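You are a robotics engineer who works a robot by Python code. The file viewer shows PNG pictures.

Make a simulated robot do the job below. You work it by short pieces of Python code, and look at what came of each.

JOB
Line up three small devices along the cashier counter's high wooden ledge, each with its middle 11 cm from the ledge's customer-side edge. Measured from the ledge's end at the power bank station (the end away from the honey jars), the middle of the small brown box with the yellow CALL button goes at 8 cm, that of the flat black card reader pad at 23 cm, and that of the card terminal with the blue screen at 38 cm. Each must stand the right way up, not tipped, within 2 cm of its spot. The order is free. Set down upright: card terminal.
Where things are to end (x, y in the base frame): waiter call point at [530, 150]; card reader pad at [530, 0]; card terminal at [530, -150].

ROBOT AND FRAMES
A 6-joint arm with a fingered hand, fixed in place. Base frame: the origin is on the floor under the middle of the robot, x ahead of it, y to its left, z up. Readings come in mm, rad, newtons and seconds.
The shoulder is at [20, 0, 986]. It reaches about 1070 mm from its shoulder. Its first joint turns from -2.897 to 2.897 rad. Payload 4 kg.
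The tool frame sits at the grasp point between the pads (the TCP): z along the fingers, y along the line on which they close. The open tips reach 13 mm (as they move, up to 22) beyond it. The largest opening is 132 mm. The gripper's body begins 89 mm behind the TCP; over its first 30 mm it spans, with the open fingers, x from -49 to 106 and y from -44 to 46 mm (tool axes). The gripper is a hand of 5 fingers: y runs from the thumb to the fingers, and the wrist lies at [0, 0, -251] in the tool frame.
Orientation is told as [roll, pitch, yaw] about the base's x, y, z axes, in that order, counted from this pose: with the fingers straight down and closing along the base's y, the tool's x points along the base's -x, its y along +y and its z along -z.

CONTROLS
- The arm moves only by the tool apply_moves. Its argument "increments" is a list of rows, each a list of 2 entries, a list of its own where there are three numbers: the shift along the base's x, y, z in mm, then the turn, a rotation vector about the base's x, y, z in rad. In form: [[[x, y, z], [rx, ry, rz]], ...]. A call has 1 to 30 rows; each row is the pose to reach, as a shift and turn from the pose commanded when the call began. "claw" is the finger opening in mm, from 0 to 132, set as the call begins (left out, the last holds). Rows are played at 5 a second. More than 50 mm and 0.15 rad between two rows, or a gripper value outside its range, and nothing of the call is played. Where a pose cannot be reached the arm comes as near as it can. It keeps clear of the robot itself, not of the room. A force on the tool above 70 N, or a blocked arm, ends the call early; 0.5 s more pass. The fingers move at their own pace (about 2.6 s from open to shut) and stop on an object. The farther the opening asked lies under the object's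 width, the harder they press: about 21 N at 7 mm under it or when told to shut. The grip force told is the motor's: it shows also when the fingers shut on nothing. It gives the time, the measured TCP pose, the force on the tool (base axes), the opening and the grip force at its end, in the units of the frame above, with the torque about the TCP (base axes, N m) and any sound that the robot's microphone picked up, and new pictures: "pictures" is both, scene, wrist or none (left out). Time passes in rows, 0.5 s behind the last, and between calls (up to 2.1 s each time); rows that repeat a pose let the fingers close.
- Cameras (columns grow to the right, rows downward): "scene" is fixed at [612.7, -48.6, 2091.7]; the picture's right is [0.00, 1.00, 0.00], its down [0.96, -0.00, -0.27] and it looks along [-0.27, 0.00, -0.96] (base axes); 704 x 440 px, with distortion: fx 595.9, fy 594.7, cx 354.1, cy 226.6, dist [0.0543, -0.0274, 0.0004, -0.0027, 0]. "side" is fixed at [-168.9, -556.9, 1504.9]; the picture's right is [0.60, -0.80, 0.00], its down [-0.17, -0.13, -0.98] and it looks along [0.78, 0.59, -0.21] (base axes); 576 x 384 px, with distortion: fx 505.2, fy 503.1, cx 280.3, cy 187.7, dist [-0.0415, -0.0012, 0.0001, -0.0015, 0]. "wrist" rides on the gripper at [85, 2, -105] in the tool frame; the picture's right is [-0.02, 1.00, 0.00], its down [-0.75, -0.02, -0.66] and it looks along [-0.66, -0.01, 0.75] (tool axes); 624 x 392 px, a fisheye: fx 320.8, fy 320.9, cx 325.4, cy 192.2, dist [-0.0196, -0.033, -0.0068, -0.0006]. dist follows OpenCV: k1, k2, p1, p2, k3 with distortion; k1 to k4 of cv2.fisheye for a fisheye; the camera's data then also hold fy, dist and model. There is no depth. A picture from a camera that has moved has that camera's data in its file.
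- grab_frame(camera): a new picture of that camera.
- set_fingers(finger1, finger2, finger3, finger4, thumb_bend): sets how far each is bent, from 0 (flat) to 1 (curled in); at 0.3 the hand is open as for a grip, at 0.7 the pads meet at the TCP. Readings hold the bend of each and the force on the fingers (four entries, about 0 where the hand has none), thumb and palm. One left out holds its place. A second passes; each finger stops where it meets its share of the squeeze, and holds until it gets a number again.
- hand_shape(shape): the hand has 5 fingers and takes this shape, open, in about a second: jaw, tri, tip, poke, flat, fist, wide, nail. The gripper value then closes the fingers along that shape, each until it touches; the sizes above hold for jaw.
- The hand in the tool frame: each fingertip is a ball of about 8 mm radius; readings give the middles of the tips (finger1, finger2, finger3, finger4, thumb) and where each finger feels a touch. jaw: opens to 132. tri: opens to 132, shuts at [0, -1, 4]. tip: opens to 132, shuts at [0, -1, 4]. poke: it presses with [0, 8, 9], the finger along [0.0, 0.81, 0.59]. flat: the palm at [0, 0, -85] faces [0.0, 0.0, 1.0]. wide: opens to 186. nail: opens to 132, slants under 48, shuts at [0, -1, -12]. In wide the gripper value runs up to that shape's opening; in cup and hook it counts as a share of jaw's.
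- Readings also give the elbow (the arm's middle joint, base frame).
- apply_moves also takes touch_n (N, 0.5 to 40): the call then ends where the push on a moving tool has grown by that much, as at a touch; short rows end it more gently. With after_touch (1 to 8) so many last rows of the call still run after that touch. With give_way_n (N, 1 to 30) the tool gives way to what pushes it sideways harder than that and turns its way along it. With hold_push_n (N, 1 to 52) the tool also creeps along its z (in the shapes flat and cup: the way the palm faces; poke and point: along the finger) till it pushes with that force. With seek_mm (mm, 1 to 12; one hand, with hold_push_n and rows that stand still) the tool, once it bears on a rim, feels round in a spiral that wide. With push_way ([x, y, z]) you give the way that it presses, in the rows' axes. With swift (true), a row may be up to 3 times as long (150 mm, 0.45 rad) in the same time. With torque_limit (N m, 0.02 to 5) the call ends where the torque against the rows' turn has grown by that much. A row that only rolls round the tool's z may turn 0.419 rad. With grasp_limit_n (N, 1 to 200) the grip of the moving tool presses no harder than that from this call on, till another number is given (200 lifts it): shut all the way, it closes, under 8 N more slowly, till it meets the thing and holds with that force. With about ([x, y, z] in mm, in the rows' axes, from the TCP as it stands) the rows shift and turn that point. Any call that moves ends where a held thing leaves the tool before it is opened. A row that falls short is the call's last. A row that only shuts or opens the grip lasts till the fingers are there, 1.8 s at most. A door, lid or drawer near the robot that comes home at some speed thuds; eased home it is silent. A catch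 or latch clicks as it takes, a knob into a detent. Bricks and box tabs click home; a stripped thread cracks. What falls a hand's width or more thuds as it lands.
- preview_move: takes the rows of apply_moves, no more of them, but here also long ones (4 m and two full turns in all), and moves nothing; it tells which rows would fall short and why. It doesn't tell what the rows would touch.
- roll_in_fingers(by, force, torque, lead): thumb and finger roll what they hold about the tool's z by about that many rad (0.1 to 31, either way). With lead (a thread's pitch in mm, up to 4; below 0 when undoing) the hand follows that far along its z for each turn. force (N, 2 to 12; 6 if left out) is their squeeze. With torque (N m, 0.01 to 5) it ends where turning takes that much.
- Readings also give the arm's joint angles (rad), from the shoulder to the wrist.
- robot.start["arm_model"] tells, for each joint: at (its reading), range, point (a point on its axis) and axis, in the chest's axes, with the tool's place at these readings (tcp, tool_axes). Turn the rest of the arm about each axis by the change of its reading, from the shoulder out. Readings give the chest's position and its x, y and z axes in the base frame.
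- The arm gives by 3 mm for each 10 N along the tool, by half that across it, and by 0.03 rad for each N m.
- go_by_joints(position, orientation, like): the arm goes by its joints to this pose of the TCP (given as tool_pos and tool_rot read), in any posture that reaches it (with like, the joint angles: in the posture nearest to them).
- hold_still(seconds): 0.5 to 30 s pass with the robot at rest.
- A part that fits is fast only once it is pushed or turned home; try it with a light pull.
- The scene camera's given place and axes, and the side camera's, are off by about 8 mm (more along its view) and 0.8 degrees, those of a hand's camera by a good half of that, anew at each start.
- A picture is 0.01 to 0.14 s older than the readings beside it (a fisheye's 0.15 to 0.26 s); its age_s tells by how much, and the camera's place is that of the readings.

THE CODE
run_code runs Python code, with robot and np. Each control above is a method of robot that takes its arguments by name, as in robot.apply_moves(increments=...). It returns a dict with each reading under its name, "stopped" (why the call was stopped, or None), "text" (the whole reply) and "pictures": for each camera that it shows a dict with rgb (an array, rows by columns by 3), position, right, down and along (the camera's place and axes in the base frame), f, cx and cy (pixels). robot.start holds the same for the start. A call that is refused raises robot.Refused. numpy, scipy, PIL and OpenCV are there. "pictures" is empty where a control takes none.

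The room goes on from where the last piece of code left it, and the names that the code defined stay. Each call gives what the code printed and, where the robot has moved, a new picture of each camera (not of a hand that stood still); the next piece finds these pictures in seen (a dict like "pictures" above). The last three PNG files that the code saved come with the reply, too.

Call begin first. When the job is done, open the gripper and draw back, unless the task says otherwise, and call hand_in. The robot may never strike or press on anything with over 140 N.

Request:
begin()

```text
The code runs in /workdir/runs/start0.
time_s: 0.0
tool_pos: [329.5, -186.0, 1348.2]
tool_rot: [-0.001, -0.002, 0.0]
ft_force: [0.2, -0.5, -0.2]
ft_torque: [-0.04, 0.01, 0.02]
gripper_width: 131.7
finger_force: 0.2
shape: jaw
bend: [0.3, 0.3, 0.3, 0.3, 0.3]
finger forces: [0.0, 0.0, 0.0, 0.0, 0.0, 0.0]
fingertips: [[35.1, 73.8, 5.1], [11.9, 72.8, 5.0], [-12.0, 73.4, 4.6], [-34.7, 74.1, 5.4], [-0.1, -76.1, 3.0]]
joint angles: [0.538, -0.003, 0.0, 1.229, -0.003, 1.915, -2.105]
elbow: [52.5, -22.6, 1441.8]
chest position: [-1.1, 0.2, 985.8]
chest axes: [[1.0, -0.0002, 0.0], [0.0002, 1.0, 0.0], [0.0, 0.0, 1.0]]
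at 0 s; pictures: scene, wrist, side
```

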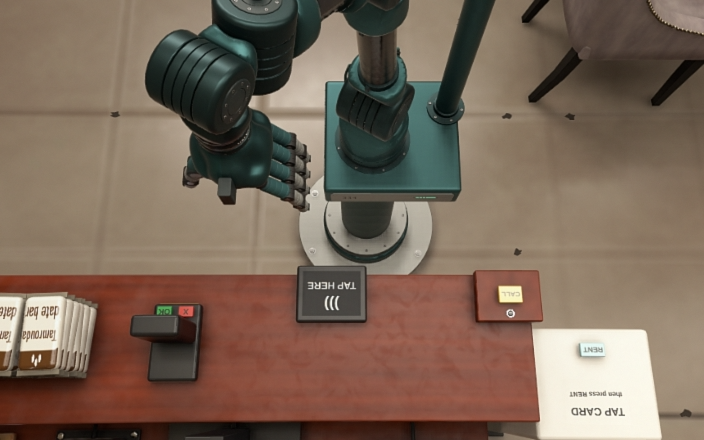

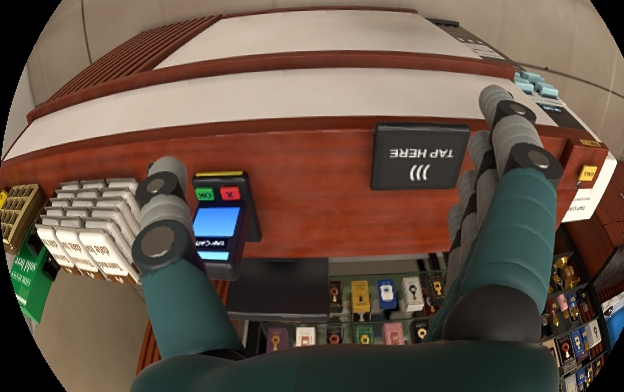

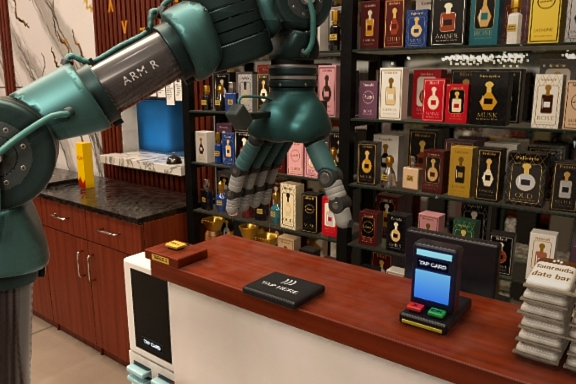

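```python
import numpy as np, cv2
from PIL import Image
s=robot.start
for k,v in s.items():
    if k!='pictures': print(k, v)
for c,p in s['pictures'].items():
    print(c,{k:(v if k!='rgb' else v.shape) for k,v in p.items()})
def save(p,name,box=None,sc=2):
    im=p['rgb']
    if box: im=im[box[1]:box[3],box[0]:box[2]]
    im=cv2.resize(im,None,fx=sc,fy=sc,interpolation=cv2.INTER_CUBIC)
    Image.fromarray(im).save(name)
save(s['pictures']['scene'],'a.png',(0,220,704,440),2.5)
save(s['pictures']['side'],'b.png',(100,190,576,384),3.5)
save(s['pictures']['wrist'],'c.png',None,2.5)
```

```text
stopped None
text time_s: 0.0
tool_pos: [329.5, -186.0, 1348.2]
tool_rot: [-0.001, -0.002, 0.0]
ft_force: [0.2, -0.5, -0.2]
ft_torque: [-0.04, 0.01, 0.02]
gripper_width: 131.7
finger_force: 0.2
shape: jaw
bend: [0.3, 0.3, 0.3, 0.3, 0.3]
finger forces: [0.0, 0.0, 0.0, 0.0, 0.0, 0.0]
fingertips: [[35.1, 73.8, 5.1], [11.9, 72.8, 5.0], [-12.0, 73.4, 4.6], [-34.7, 74.1, 5.4], [-0.1, -76.1, 3.0]]
joint angles: [0.538, -0.003, 0.0, 1.229, -0.003, 1.915, -2.105]
elbow: [52.5, -22.6, 1441.8]
chest position: [-1.1, 0.2, 985.8]
chest axes: [[1.0, -0.0002, 0.0], [0.0002, 1.0, 0.0], [0.0, 0.0, 1.0]]
time_s 0.0
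tool_pos [329.5, -186.0, 1348.2]
tool_rot [-0.001, -0.002, 0.0]
ft_force [0.2, -0.5, -0.2]
ft_torque [-0.04, 0.01, 0.02]
gripper_width 131.7
finger_force 0.2
shape jaw
bend [0.3, 0.3, 0.3, 0.3, 0.3]
finger forces [0.0, 0.0, 0.0, 0.0, 0.0, 0.0]
fingertips [[35.1, 73.8, 5.1], [11.9, 72.8, 5.0], [-12.0, 73.4, 4.6], [-34.7, 74.1, 5.4], [-0.1, -76.1, 3.0]]
joint angles [0.538, -0.003, 0.0, 1.229, -0.003, 1.915, -2.105]
elbow [52.5, -22.6, 1441.8]
chest position [-1.1, 0.2, 985.8]
chest axes [[1.0, -0.0002, 0.0], [0.0002, 1.0, 0.0], [0.0, 0.0, 1.0]]
arm_model {'at': [0.53756, -0.00384, 0.0, 1.22836, -0.00314, 1.91532, -2.10487], 'range': [[-2.86234, 2.86234], [-1.46608, 2.05949], [0.0, 0.0], [0.03491, 2.56563], [-1.46608, 1.46608], [-2.00713, 2.00713], [-3.00197, 3.00197]], 'point': [[20.0, 0.0, -176.1], [20.0, 0.0, 0.0], [19.5, 0.3, 136.4], [53.2, -19.8, 454.9], [262.2, -144.3, 585.5], [330.2, -184.6, 614.1], [330.3, -184.7, 544.1]], 'axis': [[0.0, 0.0, -1.0], [0.512, 0.859, 0.0], [0.0, 0.0, 0.0], [0.512, 0.859, 0.0], [0.2915, -0.1737, -0.9407], [0.5095, 0.8605, -0.0011], [0.001, -0.0018, -1.0]], 'slides': [False, False, False, False, False, False, False], 'tcp': [330.5, -185.1, 362.7], 'tool_axes': [[-1.0, 0.0005, -0.001], [0.0005, 1.0, -0.0018], [0.001, -0.0018, -1.0]]}
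scene {'position': array([ 612.7,  -48.6, 2091.7]), 'right': array([0.002, 1.   , 0.   ]), 'down': array([ 0.9637, -0.0019, -0.2671]), 'along': array([-2.671e-01,  5.000e-04, -9.637e-01]), 'f': 595.9, 'cx': 354.1, 'cy': 226.6, 'fy': 594.7, 'dist': array([ 0.0543, -0.0274,  0.0004, -0.0027,  0.    ]), 'model': 'radial', 'age_s': 0.11, 'rgb': (440, 704, 3)}
wrist {'position': array([ 245.7, -183.7, 1453.4]), 'right': array([ 0.0207,  0.9998, -0.0024]), 'down': array([ 0.7519, -0.014 ,  0.6592]), 'along': array([ 0.659 , -0.0155, -0.752 ]), 'f': 320.8, 'cx': 325.4, 'cy': 192.2, 'fy': 320.9, 'dist': array([-0.0196, -0.033 , -0.0068, -0.0006]), 'model': 'fisheye', 'age_s': 0.233, 'rgb': (392, 624, 3)}
side {'position': array([-168.9, -556.9, 1504.9]), 'right': array([ 0.6049, -0.7963,  0.    ]), 'down': array([-0.1712, -0.1301, -0.9766]), 'along': array([ 0.7776,  0.5908, -0.215 ]), 'f': 505.2, 'cx': 280.3, 'cy': 187.7, 'fy': 503.1, 'dist': array([-0.0415, -0.0012,  0.0001, -0.0015,  0.    ]), 'model': 'radial', 'age_s': 0.115, 'rgb': (384, 576, 3)}
at 0 s; pictures: a.png, b.png, c.png
```

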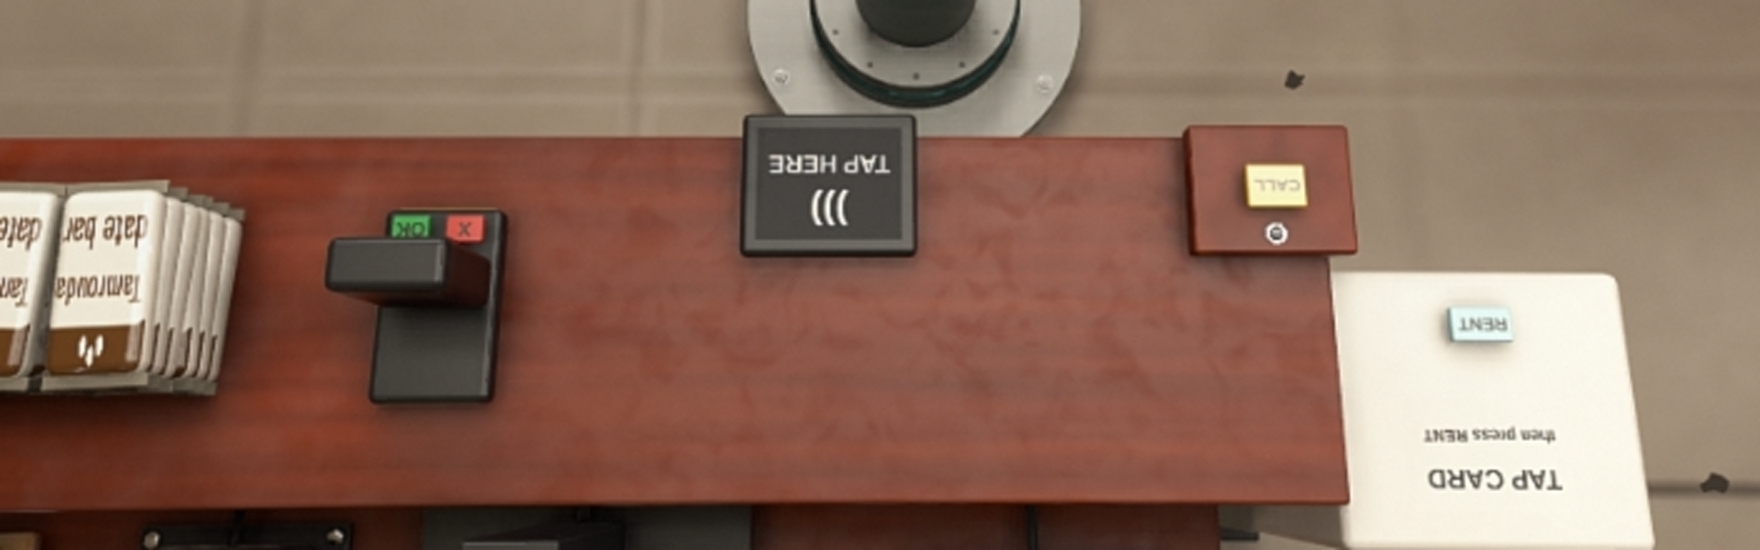

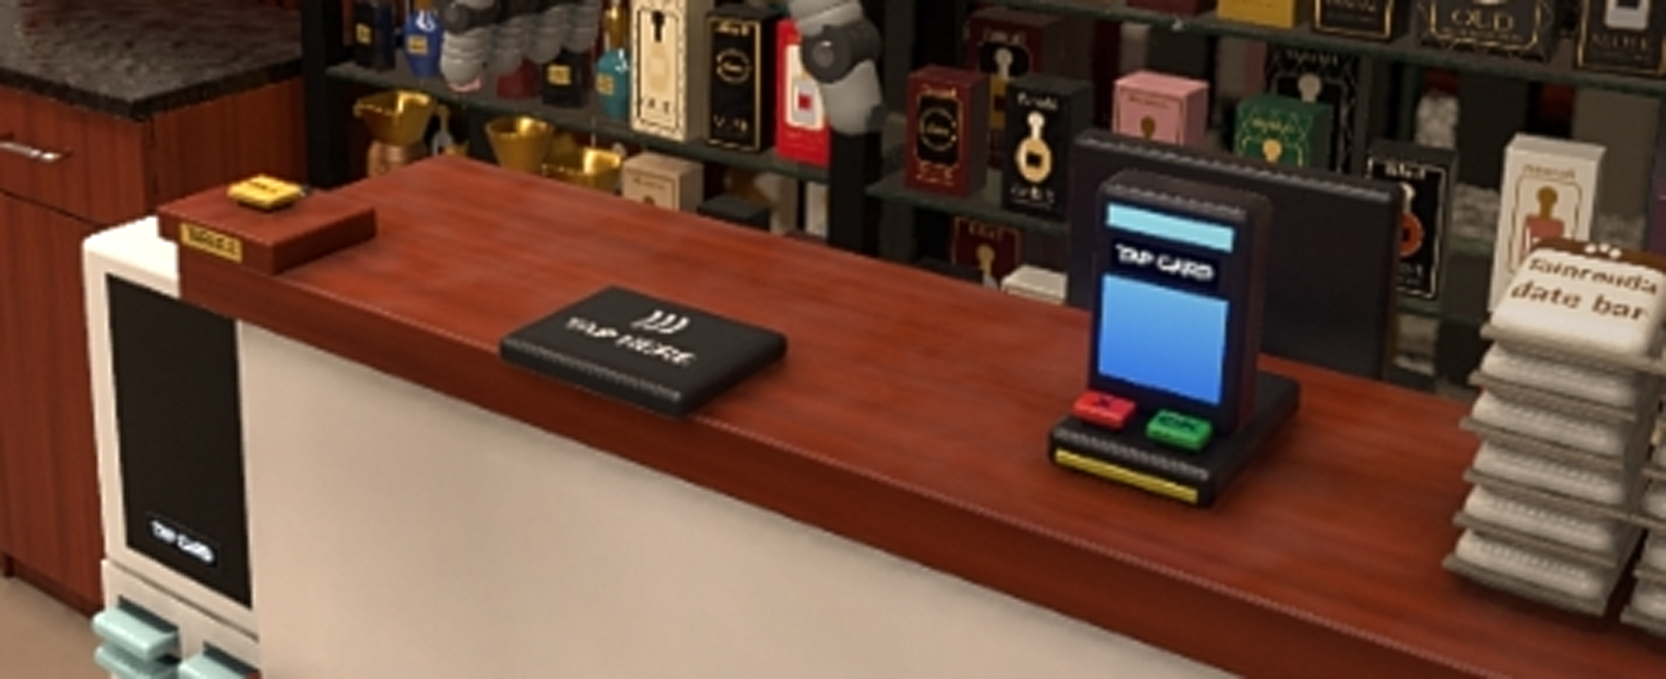

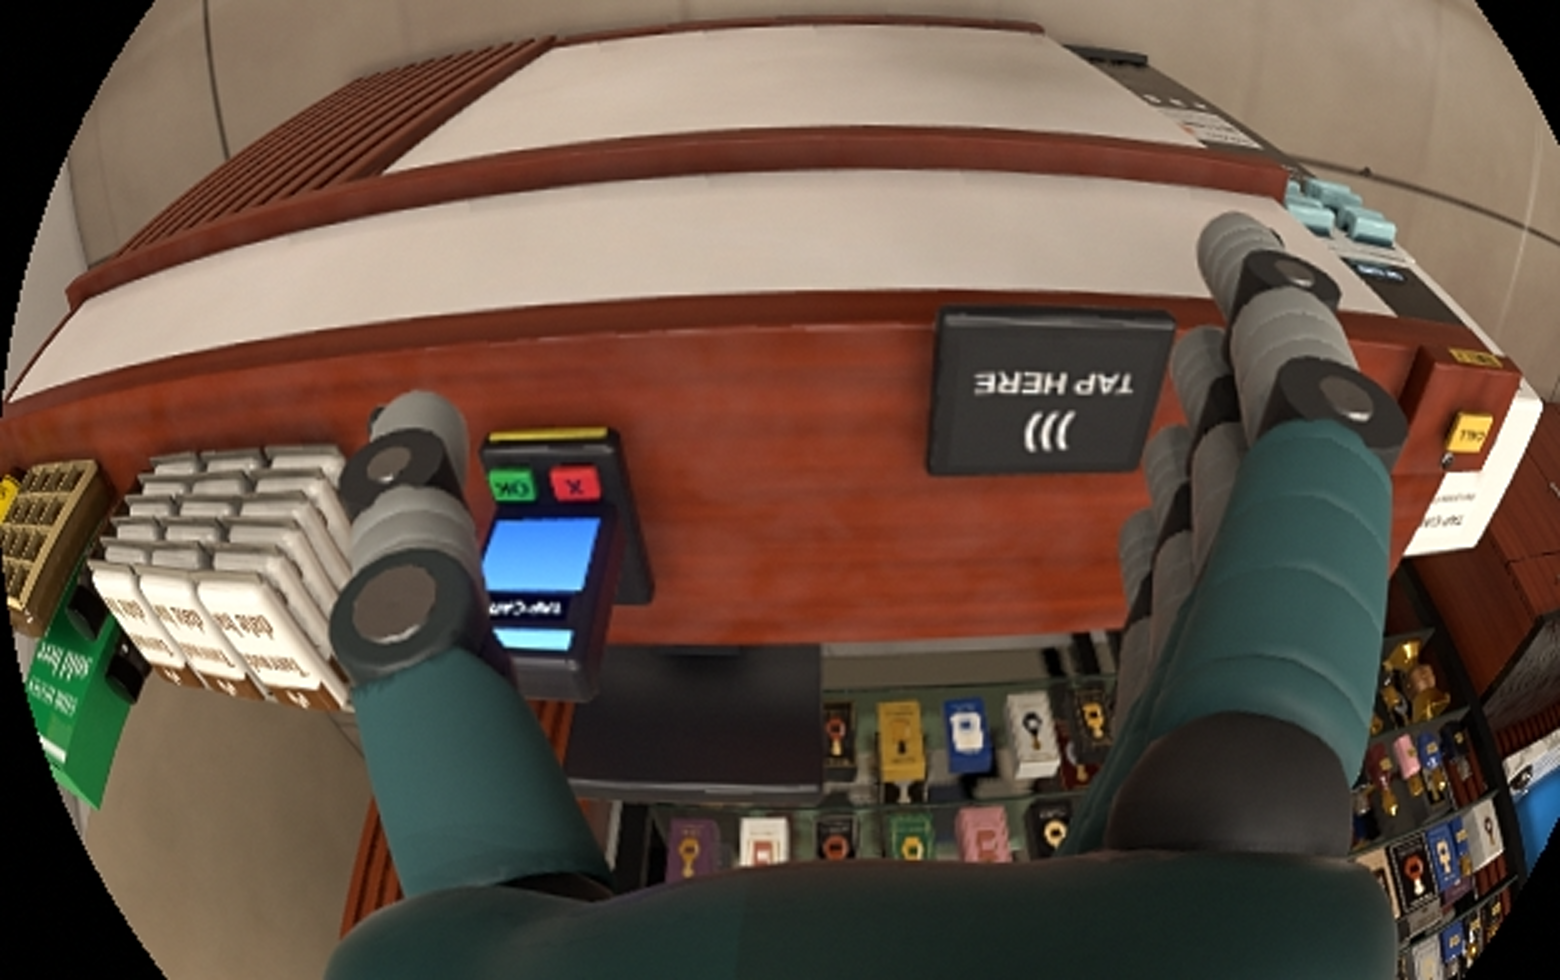

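```python
def ray(p,u,v):
    K=np.array([[p['f'],0,p['cx']],[0,p.get('fy',p['f']),p['cy']],[0,0,1.]])
    pt=np.array([[[u,v]]],float)
    if p.get('model')=='fisheye':
        n=cv2.fisheye.undistortPoints(pt,K,np.array(p['dist'],float).reshape(4,1))[0,0]
    else:
        n=cv2.undistortPoints(pt,K,np.array(p['dist'],float))[0,0]
    d=n[0]*np.array(p['right'])+n[1]*np.array(p['down'])+np.array(p['along'])
    return np.array(p['position'],float),d/np.linalg.norm(d)
def proj(p,X):
    X=np.atleast_2d(np.array(X,float))-p['position']
    R=np.array([p['right'],p['down'],p['along']])
    c=(R@X.T).T
    K=np.array([[p['f'],0,p['cx']],[0,p.get('fy',p['f']),p['cy']],[0,0,1.]])
    if p.get('model')=='fisheye':
        r=np.hypot(c[:,0],c[:,1]); th=np.arctan2(r,c[:,2]); k=p['dist']
        td=th*(1+k[0]*th**2+k[1]*th**4+k[2]*th**6+k[3]*th**8)
        return np.stack([K[0,0]*td*c[:,0]/r+K[0,2],K[1,1]*td*c[:,1]/r+K[1,2]],1)
    return cv2.projectPoints(c,np.zeros(3),np.zeros(3),K,np.array(p['dist'],float))[0][:,0]
def onz(p,u,v,z):
    o,d=ray(p,u,v); return o+d*(z-o[2])/d[2]
def tri(obs):
    A=np.zeros((3,3));b=np.zeros(3);rs=[]
    for p,u,v in obs:
        o,d=ray(p,u,v);M=np.eye(3)-np.outer(d,d);A+=M;b+=M@o;rs.append((o,M))
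    X=np.linalg.solve(A,b)
    return X.round(1),[round(float(np.linalg.norm(M@(X-o))),1) for o,M in rs]
P0=s['pictures'];sc,sd,wr=P0['scene'],P0['side'],P0['wrist']
A=lambda u,v:(sc,(u+.5)/2.5-.5,(v+.5)/2.5-.5+220)
B=lambda u,v:(sd,(u+.5)/3.5-.5+100,(v+.5)/3.5-.5+190)
C=lambda u,v:(wr,(u+.5)/2.5-.5,(v+.5)/2.5-.5)
print('ledge far corner',tri([A(1349,502),B(447,154)]))
print('pad near -y',tri([A(745,117),B(683,393),C(940,318)]))
print('pad near +y',tri([A(914,117),B(502,343),C(1173,323)]))
print('pad far -y',tri([A(742,254),B(786,337),C(928,472)]))
print('pad far +y',tri([A(916,254),B(612,287),C(1140,470)]))
print('call btn',tri([A(1277,185),B(264,188),C(1472,435)]))
print('call near -y',tri([A(1189,127),B(274,243),C(1432,367)]))
print('call near +y',tri([A(1347,127),B(159,207),C(1520,375)]))
print('call far -y',tri([A(1196,253),B(376,208)]))
print('X',tri([A(465,229),B(1104,404),C(575,486)]))
print('OK',tri([A(410,229),B(1180,422),C(512,488)]))
print('term base far -y',tri([A(372,401),B(1298,380)]))
print('term base far +y',tri([A(490,401),C(652,602)]))
print('term top near +y',tri([A(445,241),B(1100,185),C(580,668)]))
print('term top near -y',tri([A(328,241),B(1248,212)]))
print('term top far -y',tri([A(328,290),B(1272,196)]))
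```

```text
ledge far corner (array([ 654.8,  227.4, 1146. ]), [2.4, 2.4])
pad near -y (array([ 417.9, -136.7, 1161.4]), [2.9, 3.7, 5.8])
pad near +y (array([ 417.9,  -29. , 1158.3]), [2.6, 3.6, 5.9])
pad far -y (array([ 505. , -136. , 1158.2]), [2.5, 3.0, 4.8])
pad far +y (array([ 505.2,  -27.1, 1158.6]), [3.3, 4.0, 7.0])
call btn (array([ 464. ,  193.6, 1179. ]), [3.6, 4.9, 8.2])
call near -y (array([ 426.5,  142.9, 1167.9]), [2.4, 4.5, 6.5])
call near +y (array([ 426. ,  241.5, 1167.2]), [2.8, 5.6, 7.8])
call far -y (array([ 507.9,  142.3, 1166.7]), [0.5, 0.5])
X (array([ 491.4, -303.6, 1177.4]), [1.6, 1.7, 2.2])
OK (array([ 491.2, -336.4, 1178.7]), [1.7, 1.8, 2.4])
term base far -y (array([ 593. , -353.8, 1166.1]), [0.5, 0.5])
term base far +y (array([ 593.8, -285.7, 1159.9]), [0.5, 0.5])
term top near +y (array([ 510.8, -288. , 1267.1]), [1.6, 0.8, 1.0])
term top near -y (array([ 510.4, -351. , 1268.9]), [1.2, 1.2])
term top far -y (array([ 537.2, -350.4, 1267.7]), [0.6, 0.6])
at 0 s; pictures: none, as the robot has not moved
```

```python
from scipy.spatial.transform import Rotation as Rot
R0=np.diag([-1.,1,-1])
last=robot.start
def rpyR(rpy): return Rot.from_euler('xyz',rpy)
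def brief(r):
    print('t',r['time_s'],'pos',r['tool_pos'],'rot',r['tool_rot'],'F',r['ft_force'],'T',r['ft_torque'],'w',r['gripper_width'],'ff',r['finger_force'],'stop',r['stopped'])
def rows_to(pos,rpy=None,step=35,astep=0.12):
    p0=np.array(last['tool_pos'],float);r0=rpyR(last['tool_rot'])
    d=np.array(pos,float)-p0
    rv=np.zeros(3) if rpy is None else (rpyR(rpy)*r0.inv()).as_rotvec()
    n=int(max(1,np.ceil(np.linalg.norm(d)/step),np.ceil(np.linalg.norm(rv)/astep)))
    return [[list(map(float,d*i/n)),list(map(float,rv*i/n))] for i in range(1,n+1)]
def mv(pos,rpy=None,step=35,astep=0.12,hold=1,quiet=False,**kw):
    global last
    rows=rows_to(pos,rpy,step,astep)
    rows=rows+[rows[-1]]*hold
    assert len(rows)<=30,len(rows)
    last=robot.apply_moves(increments=rows,**kw)
    if not quiet: brief(last)
    return last
def wshot():
    r=robot.grab_frame(camera='wrist'); return r['pictures']['wrist']
print('monitor',tri([A(465,545),B(1398,185),C(560,790)]),tri([B(1075,135),C(820,795)]))
for tgt in [([430,-80,1380],[0,0,0]),([480,-80,1380],[0,0.5,0]),([530,150,1200],[0,0,0]),([530,-320,1250],[0,0,0]),([460,-80,1170],[0,0,1.57]),([460,-80,1170],[0,0,-1.57])]:
    print(tgt,robot.preview_move(increments=[rows_to(*tgt)[-1]])['text'])
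```

```text
monitor (array([ 678.5, -331.3, 1232.2]), [54.6, 36.1, 20.7]) (array([ 714.9, -190.2, 1221.5]), [0.3, 0.3])
([430, -80, 1380], [0, 0, 0]) would fall short: row 1 (row 1: joint 5 at its end (1 is at the shoulder); short by 38.0 mm and 0.0 rad; no clear posture reaches the last pose from here; it does with the tool turned by [0.192, -0.192, 0.0] rad about the base axes)
fingertips at the last pose, as now bent (base frame): [[396.0, -5.0, 1375.0], [419.0, -5.0, 1375.0], [443.0, -5.0, 1375.0], [466.0, -5.0, 1375.0], [431.0, -155.0, 1377.0]]
([480, -80, 1380], [0, 0.5, 0]) would fall short: row 1 (row 1: joint 5 at its end (1 is at the shoulder); short by 156.0 mm and 0.436 rad; no clear posture reaches the last pose from here)
fingertips at the last pose, as now bent (base frame): [[448.0, -5.0, 1392.0], [468.0, -5.0, 1381.0], [489.0, -5.0, 1370.0], [509.0, -5.0, 1359.0], [480.0, -155.0, 1377.0]]
([530, 150, 1200], [0, 0, 0]) every row is in reach
fingertips at the last pose, as now bent (base frame): [[496.0, 225.0, 1195.0], [519.0, 225.0, 1195.0], [543.0, 225.0, 1195.0], [566.0, 225.0, 1195.0], [531.0, 75.0, 1197.0]]
([530, -320, 1250], [0, 0, 0]) every row is in reach
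fingertips at the last pose, as now bent (base frame): [[496.0, -245.0, 1245.0], [519.0, -245.0, 1245.0], [543.0, -245.0, 1245.0], [566.0, -245.0, 1245.0], [531.0, -395.0, 1247.0]]
([460, -80, 1170], [0, 0, 1.57]) would fall short: row 1 (row 1: joint 6 at its end (1 is at the shoulder); short by 23.0 mm and 0.14 rad; another posture of the arm reaches the last pose)
fingertips at the last pose, as now bent (base frame): [[387.0, -114.0, 1165.0], [387.0, -91.0, 1165.0], [387.0, -67.0, 1165.0], [387.0, -44.0, 1165.0], [537.0, -79.0, 1167.0]]
([460, -80, 1170], [0, 0, -1.57]) every row is in reach
fingertips at the last pose, as now bent (base frame): [[535.0, -44.0, 1165.0], [535.0, -67.0, 1165.0], [535.0, -91.0, 1165.0], [535.0, -114.0, 1165.0], [385.0, -79.0, 1167.0]]
at 0 s; pictures: scene, wrist, side
```

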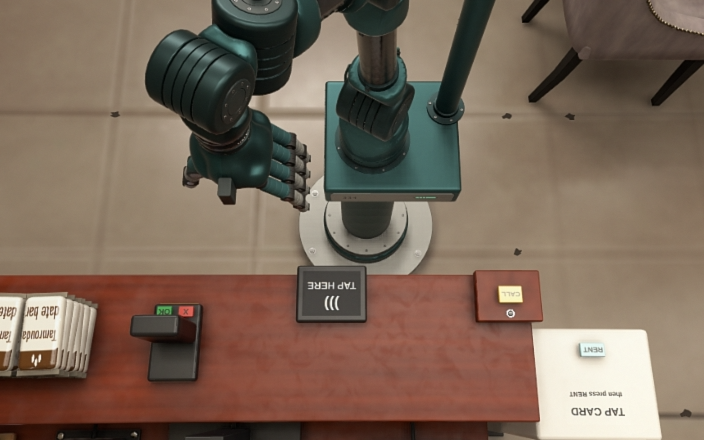

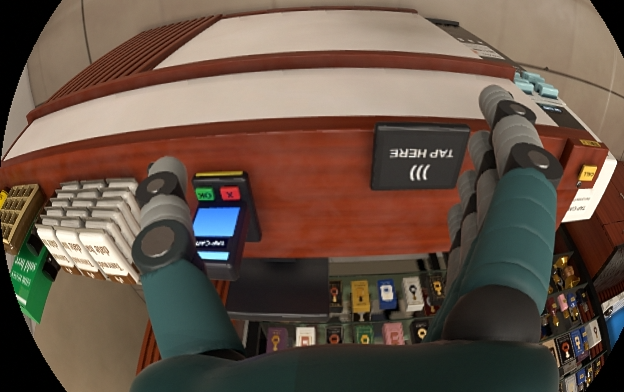

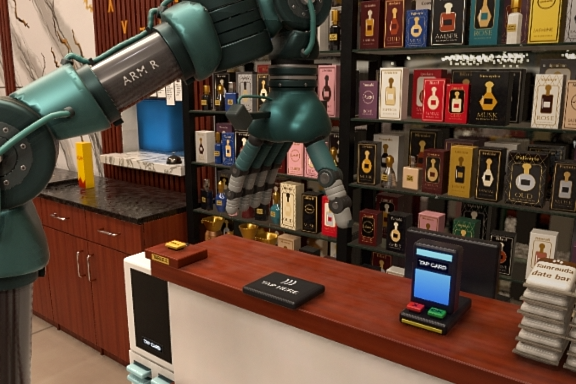

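```python
W={}
for name,pos in [('t1',[380,-320,1320]),('p1',[380,-82,1270]),('p2',[470,-82,1260]),('c2',[470,190,1260]),('c1',[380,190,1260])]:
    pr=robot.preview_move(increments=[rows_to(pos,[0,0,0])[-1]])['text']
    if 'every row' not in pr: print(name,pr); continue
    mv(pos,[0,0,0],hold=2)
    W[name]=wshot()
save(W['t1'],'a.png',None,2.5);save(W['p1'],'b.png',None,2.5);save(W['p2'],'c.png',None,2.5)
```

```text
t 1.7 pos [379.6, -318.1, 1319.5] rot [-0.001, -0.002, 0.0] F [-0.4, -0.2, 0.7] T [0.01, -0.03, -0.01] w 131.7 ff 0.1 stop None
t 3.8 pos [381.7, -83.4, 1270.6] rot [-0.001, -0.002, -0.002] F [-0.1, 0.5, 0.3] T [-0.03, 0.0, 0.02] w 131.7 ff 0.1 stop None
t 5.0 pos [469.9, -80.0, 1259.4] rot [-0.002, 0.003, 0.001] F [0.7, -0.5, -0.4] T [0.01, -0.01, -0.01] w 131.7 ff 0.2 stop None
t 7.1 pos [470.4, 187.2, 1261.5] rot [0.003, 0.003, -0.001] F [0.3, 0.2, -0.5] T [0.02, 0.02, 0.01] w 131.7 ff 0.1 stop None
t 8.1 pos [379.9, 189.5, 1258.2] rot [0.003, 0.001, -0.001] F [-0.5, 0.1, -0.7] T [0.03, 0.03, 0.02] w 131.7 ff 0.0 stop None
at 8 s; pictures: scene, wrist, side, a.png, b.png, c.png
```

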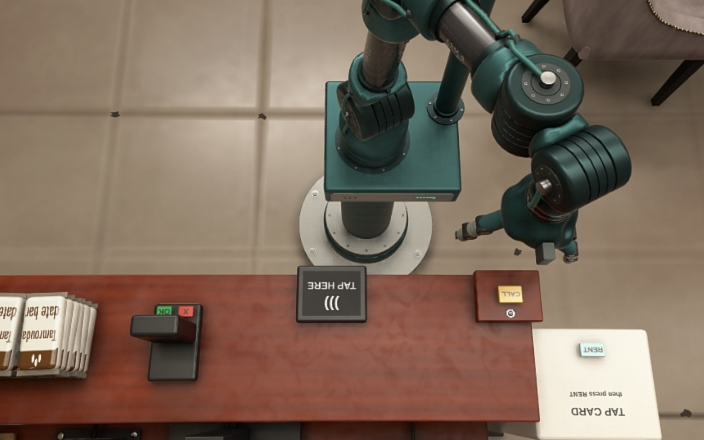

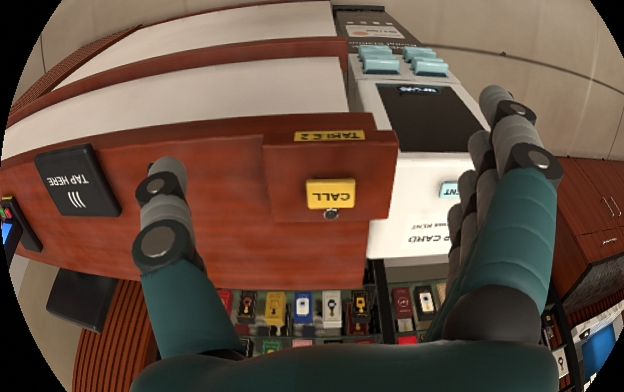

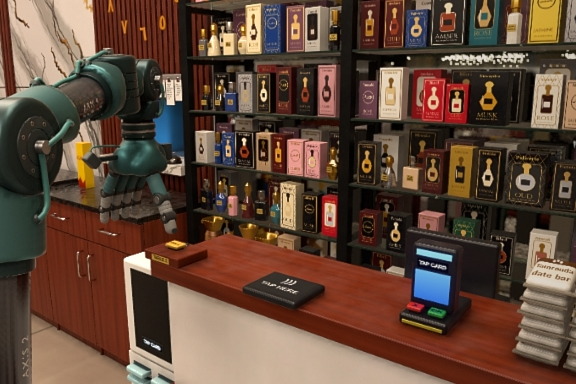

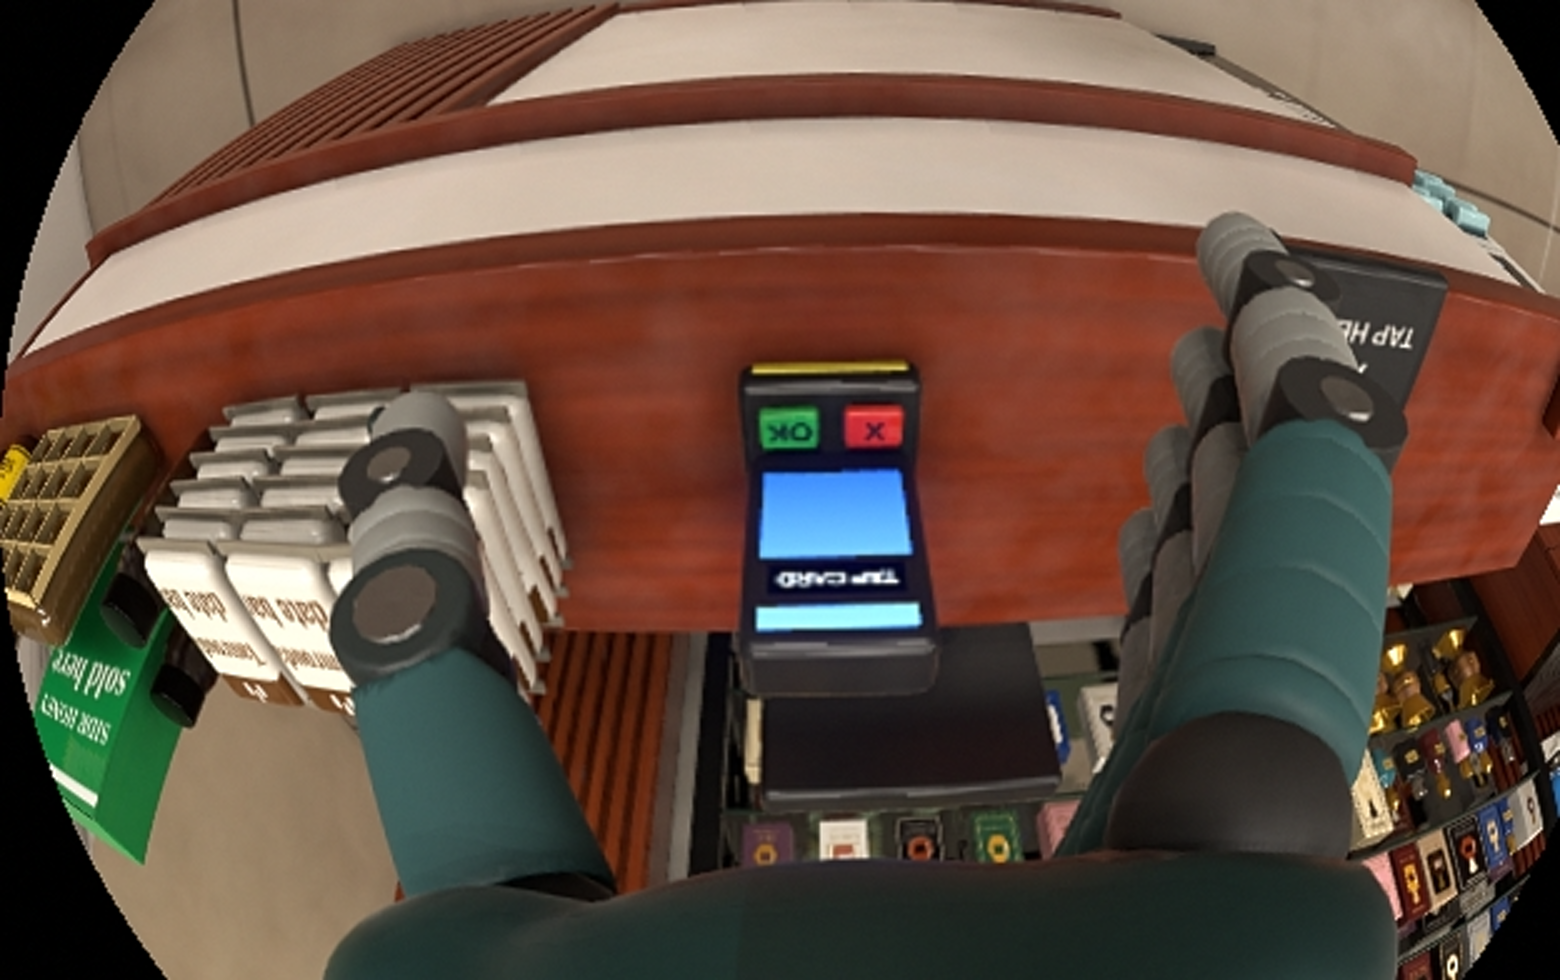

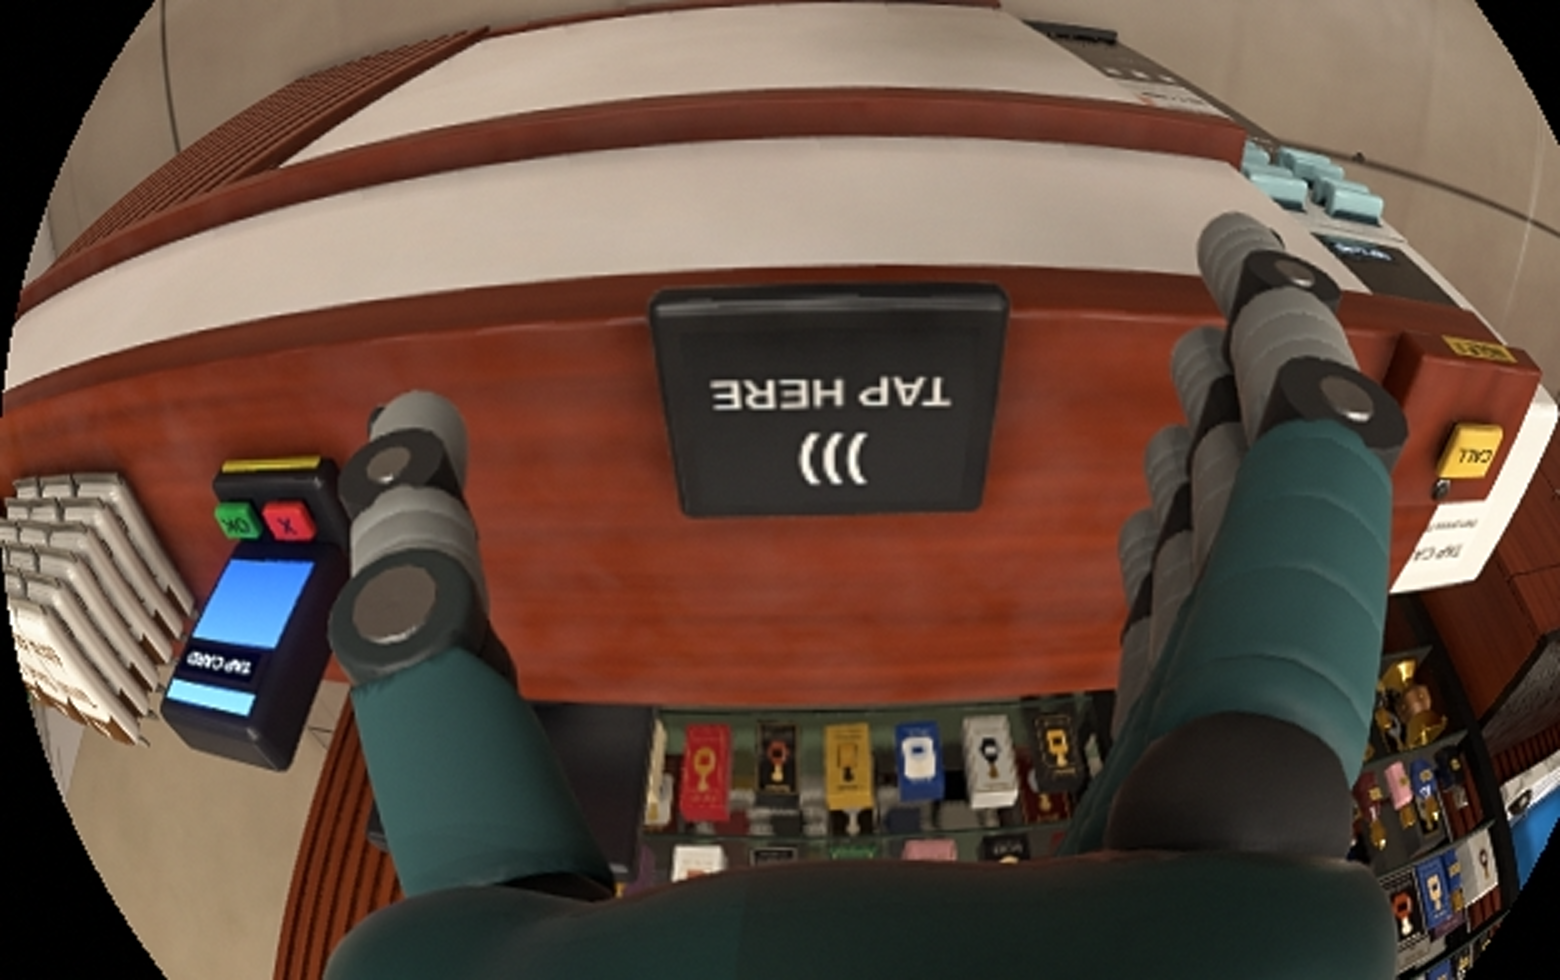

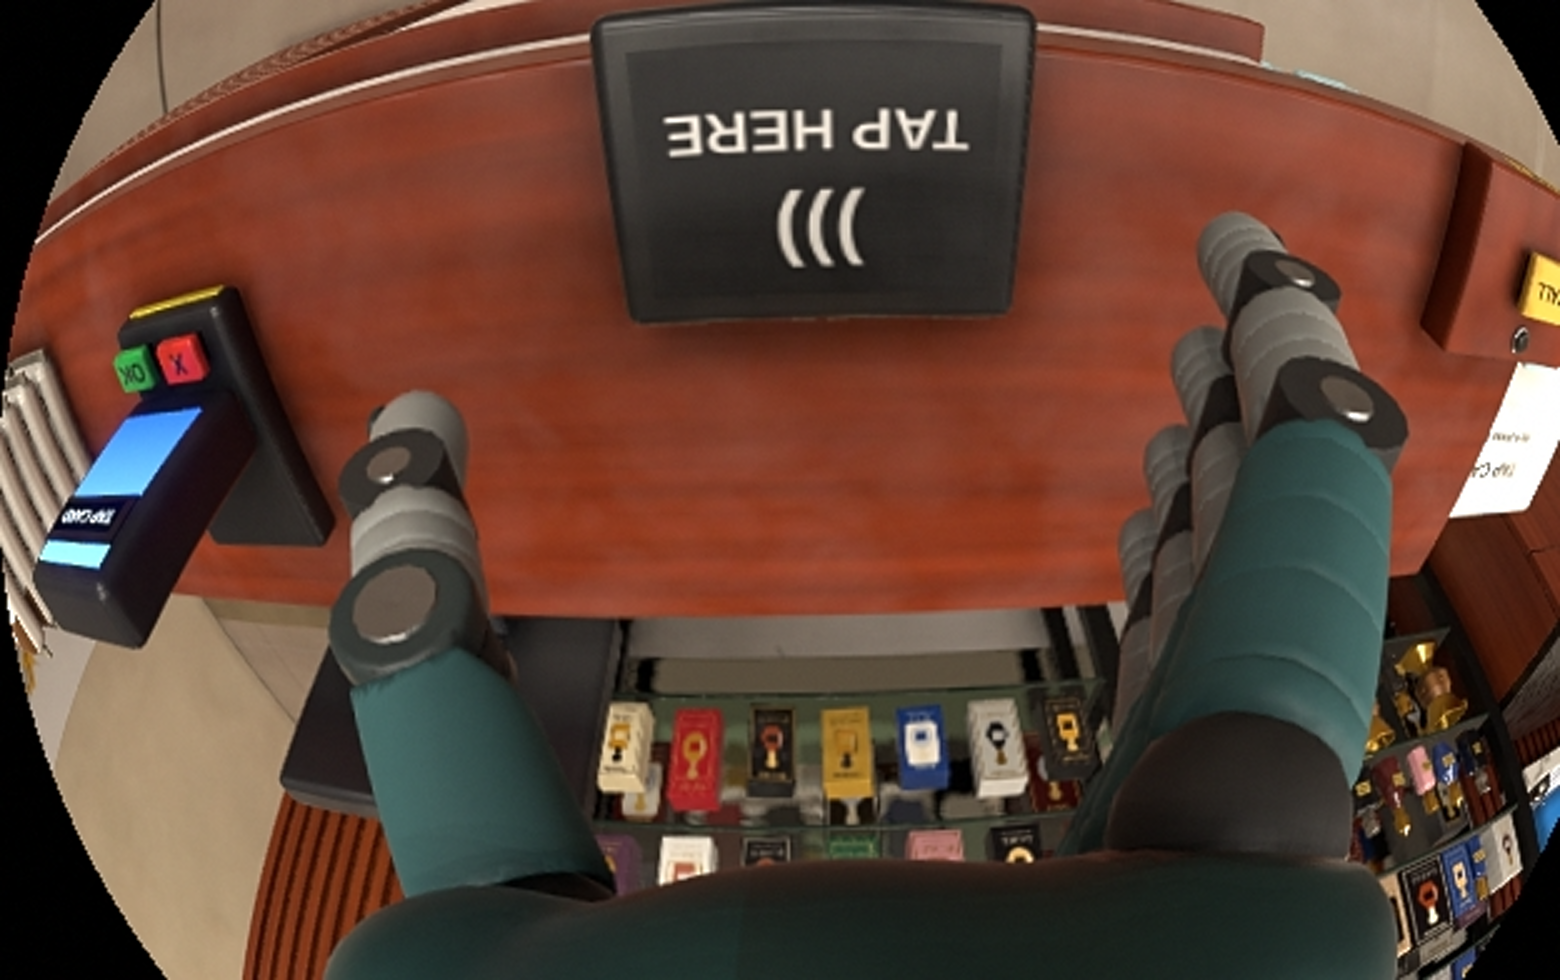

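```python
D=lambda n,u,v:(W[n],(u+.5)/2.5-.5,(v+.5)/2.5-.5)
print('pad far -y',tri([C(928,472),D('p1',683,517),D('p2',632,322)]))
print('pad far +y',tri([C(1140,470),D('p1',981,511),D('p2',1011,314)]))
print('T tip',tri([C(1134,393),D('p1',950,404),D('p2',969,147)]))
print('E corner',tri([C(975,395),D('p1',713,411),D('p2',670,157)]))
print('X',tri([C(575,486),D('t1',874,430),D('p1',287,525),D('p2',179,364)]))
print('OK',tri([C(512,488),D('t1',789,432),D('p1',235,525),D('p2',131,374)]))
print('blue low +y',tri([C(601,519),D('t1',901,470),D('p1',313,560),D('p2',202,408)]))
print('blue low -y',tri([C(497,521),D('t1',763,473),D('p1',232,560),D('p2',130,416)]))
print('cyan top +y',tri([C(570,648),D('t1',920,627),D('p1',246,716),D('p2',101,569)]))
print('cyan top -y',tri([D('t1',756,630),D('p1',167,697),D('p2',42,556)]))
print('yellow -y',tri([C(491,437),D('t1',752,370),D('p1',222,467),D('p2',131,314)]))
print('yellow +y',tri([C(607,434),D('t1',908,367),D('p1',320,463),D('p2',222,291)]))
print('base far +y bottom',tri([C(654,598),D('p2',333,524)]))
print('top far +y',tri([C(590,699),D('t1',932,688),D('p1',283,770),D('p2',138,647)]))
save(W['c1'],'a.png',None,2.5);save(W['c2'],'b.png',None,2.5)
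```

```text
pad far -y (array([ 497.7, -134.5, 1162.3]), [1.4, 1.3, 0.3])
pad far +y (array([ 496.7,  -24.5, 1163.1]), [0.9, 0.9, 0.1])
T tip (array([ 445.3,  -41.5, 1167.8]), [0.6, 0.7, 0.5])
E corner (array([ 446.9, -117.3, 1167.8]), [0.5, 0.6, 0.6])
X (array([ 482.8, -299.4, 1184. ]), [1.0, 1.1, 1.3, 1.1])
OK (array([ 482.4, -331.6, 1185.1]), [0.7, 1.1, 1.4, 1.3])
blue low +y (array([ 497.5, -288.8, 1190.3]), [0.6, 1.0, 1.2, 1.5])
blue low -y (array([ 499.8, -342.8, 1188.6]), [1.8, 1.4, 1.2, 0.1])
cyan top +y (array([ 499.1, -288.2, 1265.8]), [0.7, 0.6, 0.2, 1.0])
cyan top -y (array([ 499.7, -340.6, 1265.2]), [0.4, 0.6, 0.2])
yellow -y (array([ 467.8, -345.9, 1163.5]), [0.6, 0.9, 1.1, 0.7])
yellow +y (array([ 468.7, -285.2, 1162.4]), [1.3, 1.4, 1.2, 0.7])
base far +y bottom (array([ 581.7, -280.8, 1163.8]), [2.5, 2.5])
top far +y (array([ 524.1, -283.2, 1273.3]), [1.5, 1.2, 0.8, 1.2])
at 8 s; pictures: a.png, b.png
```

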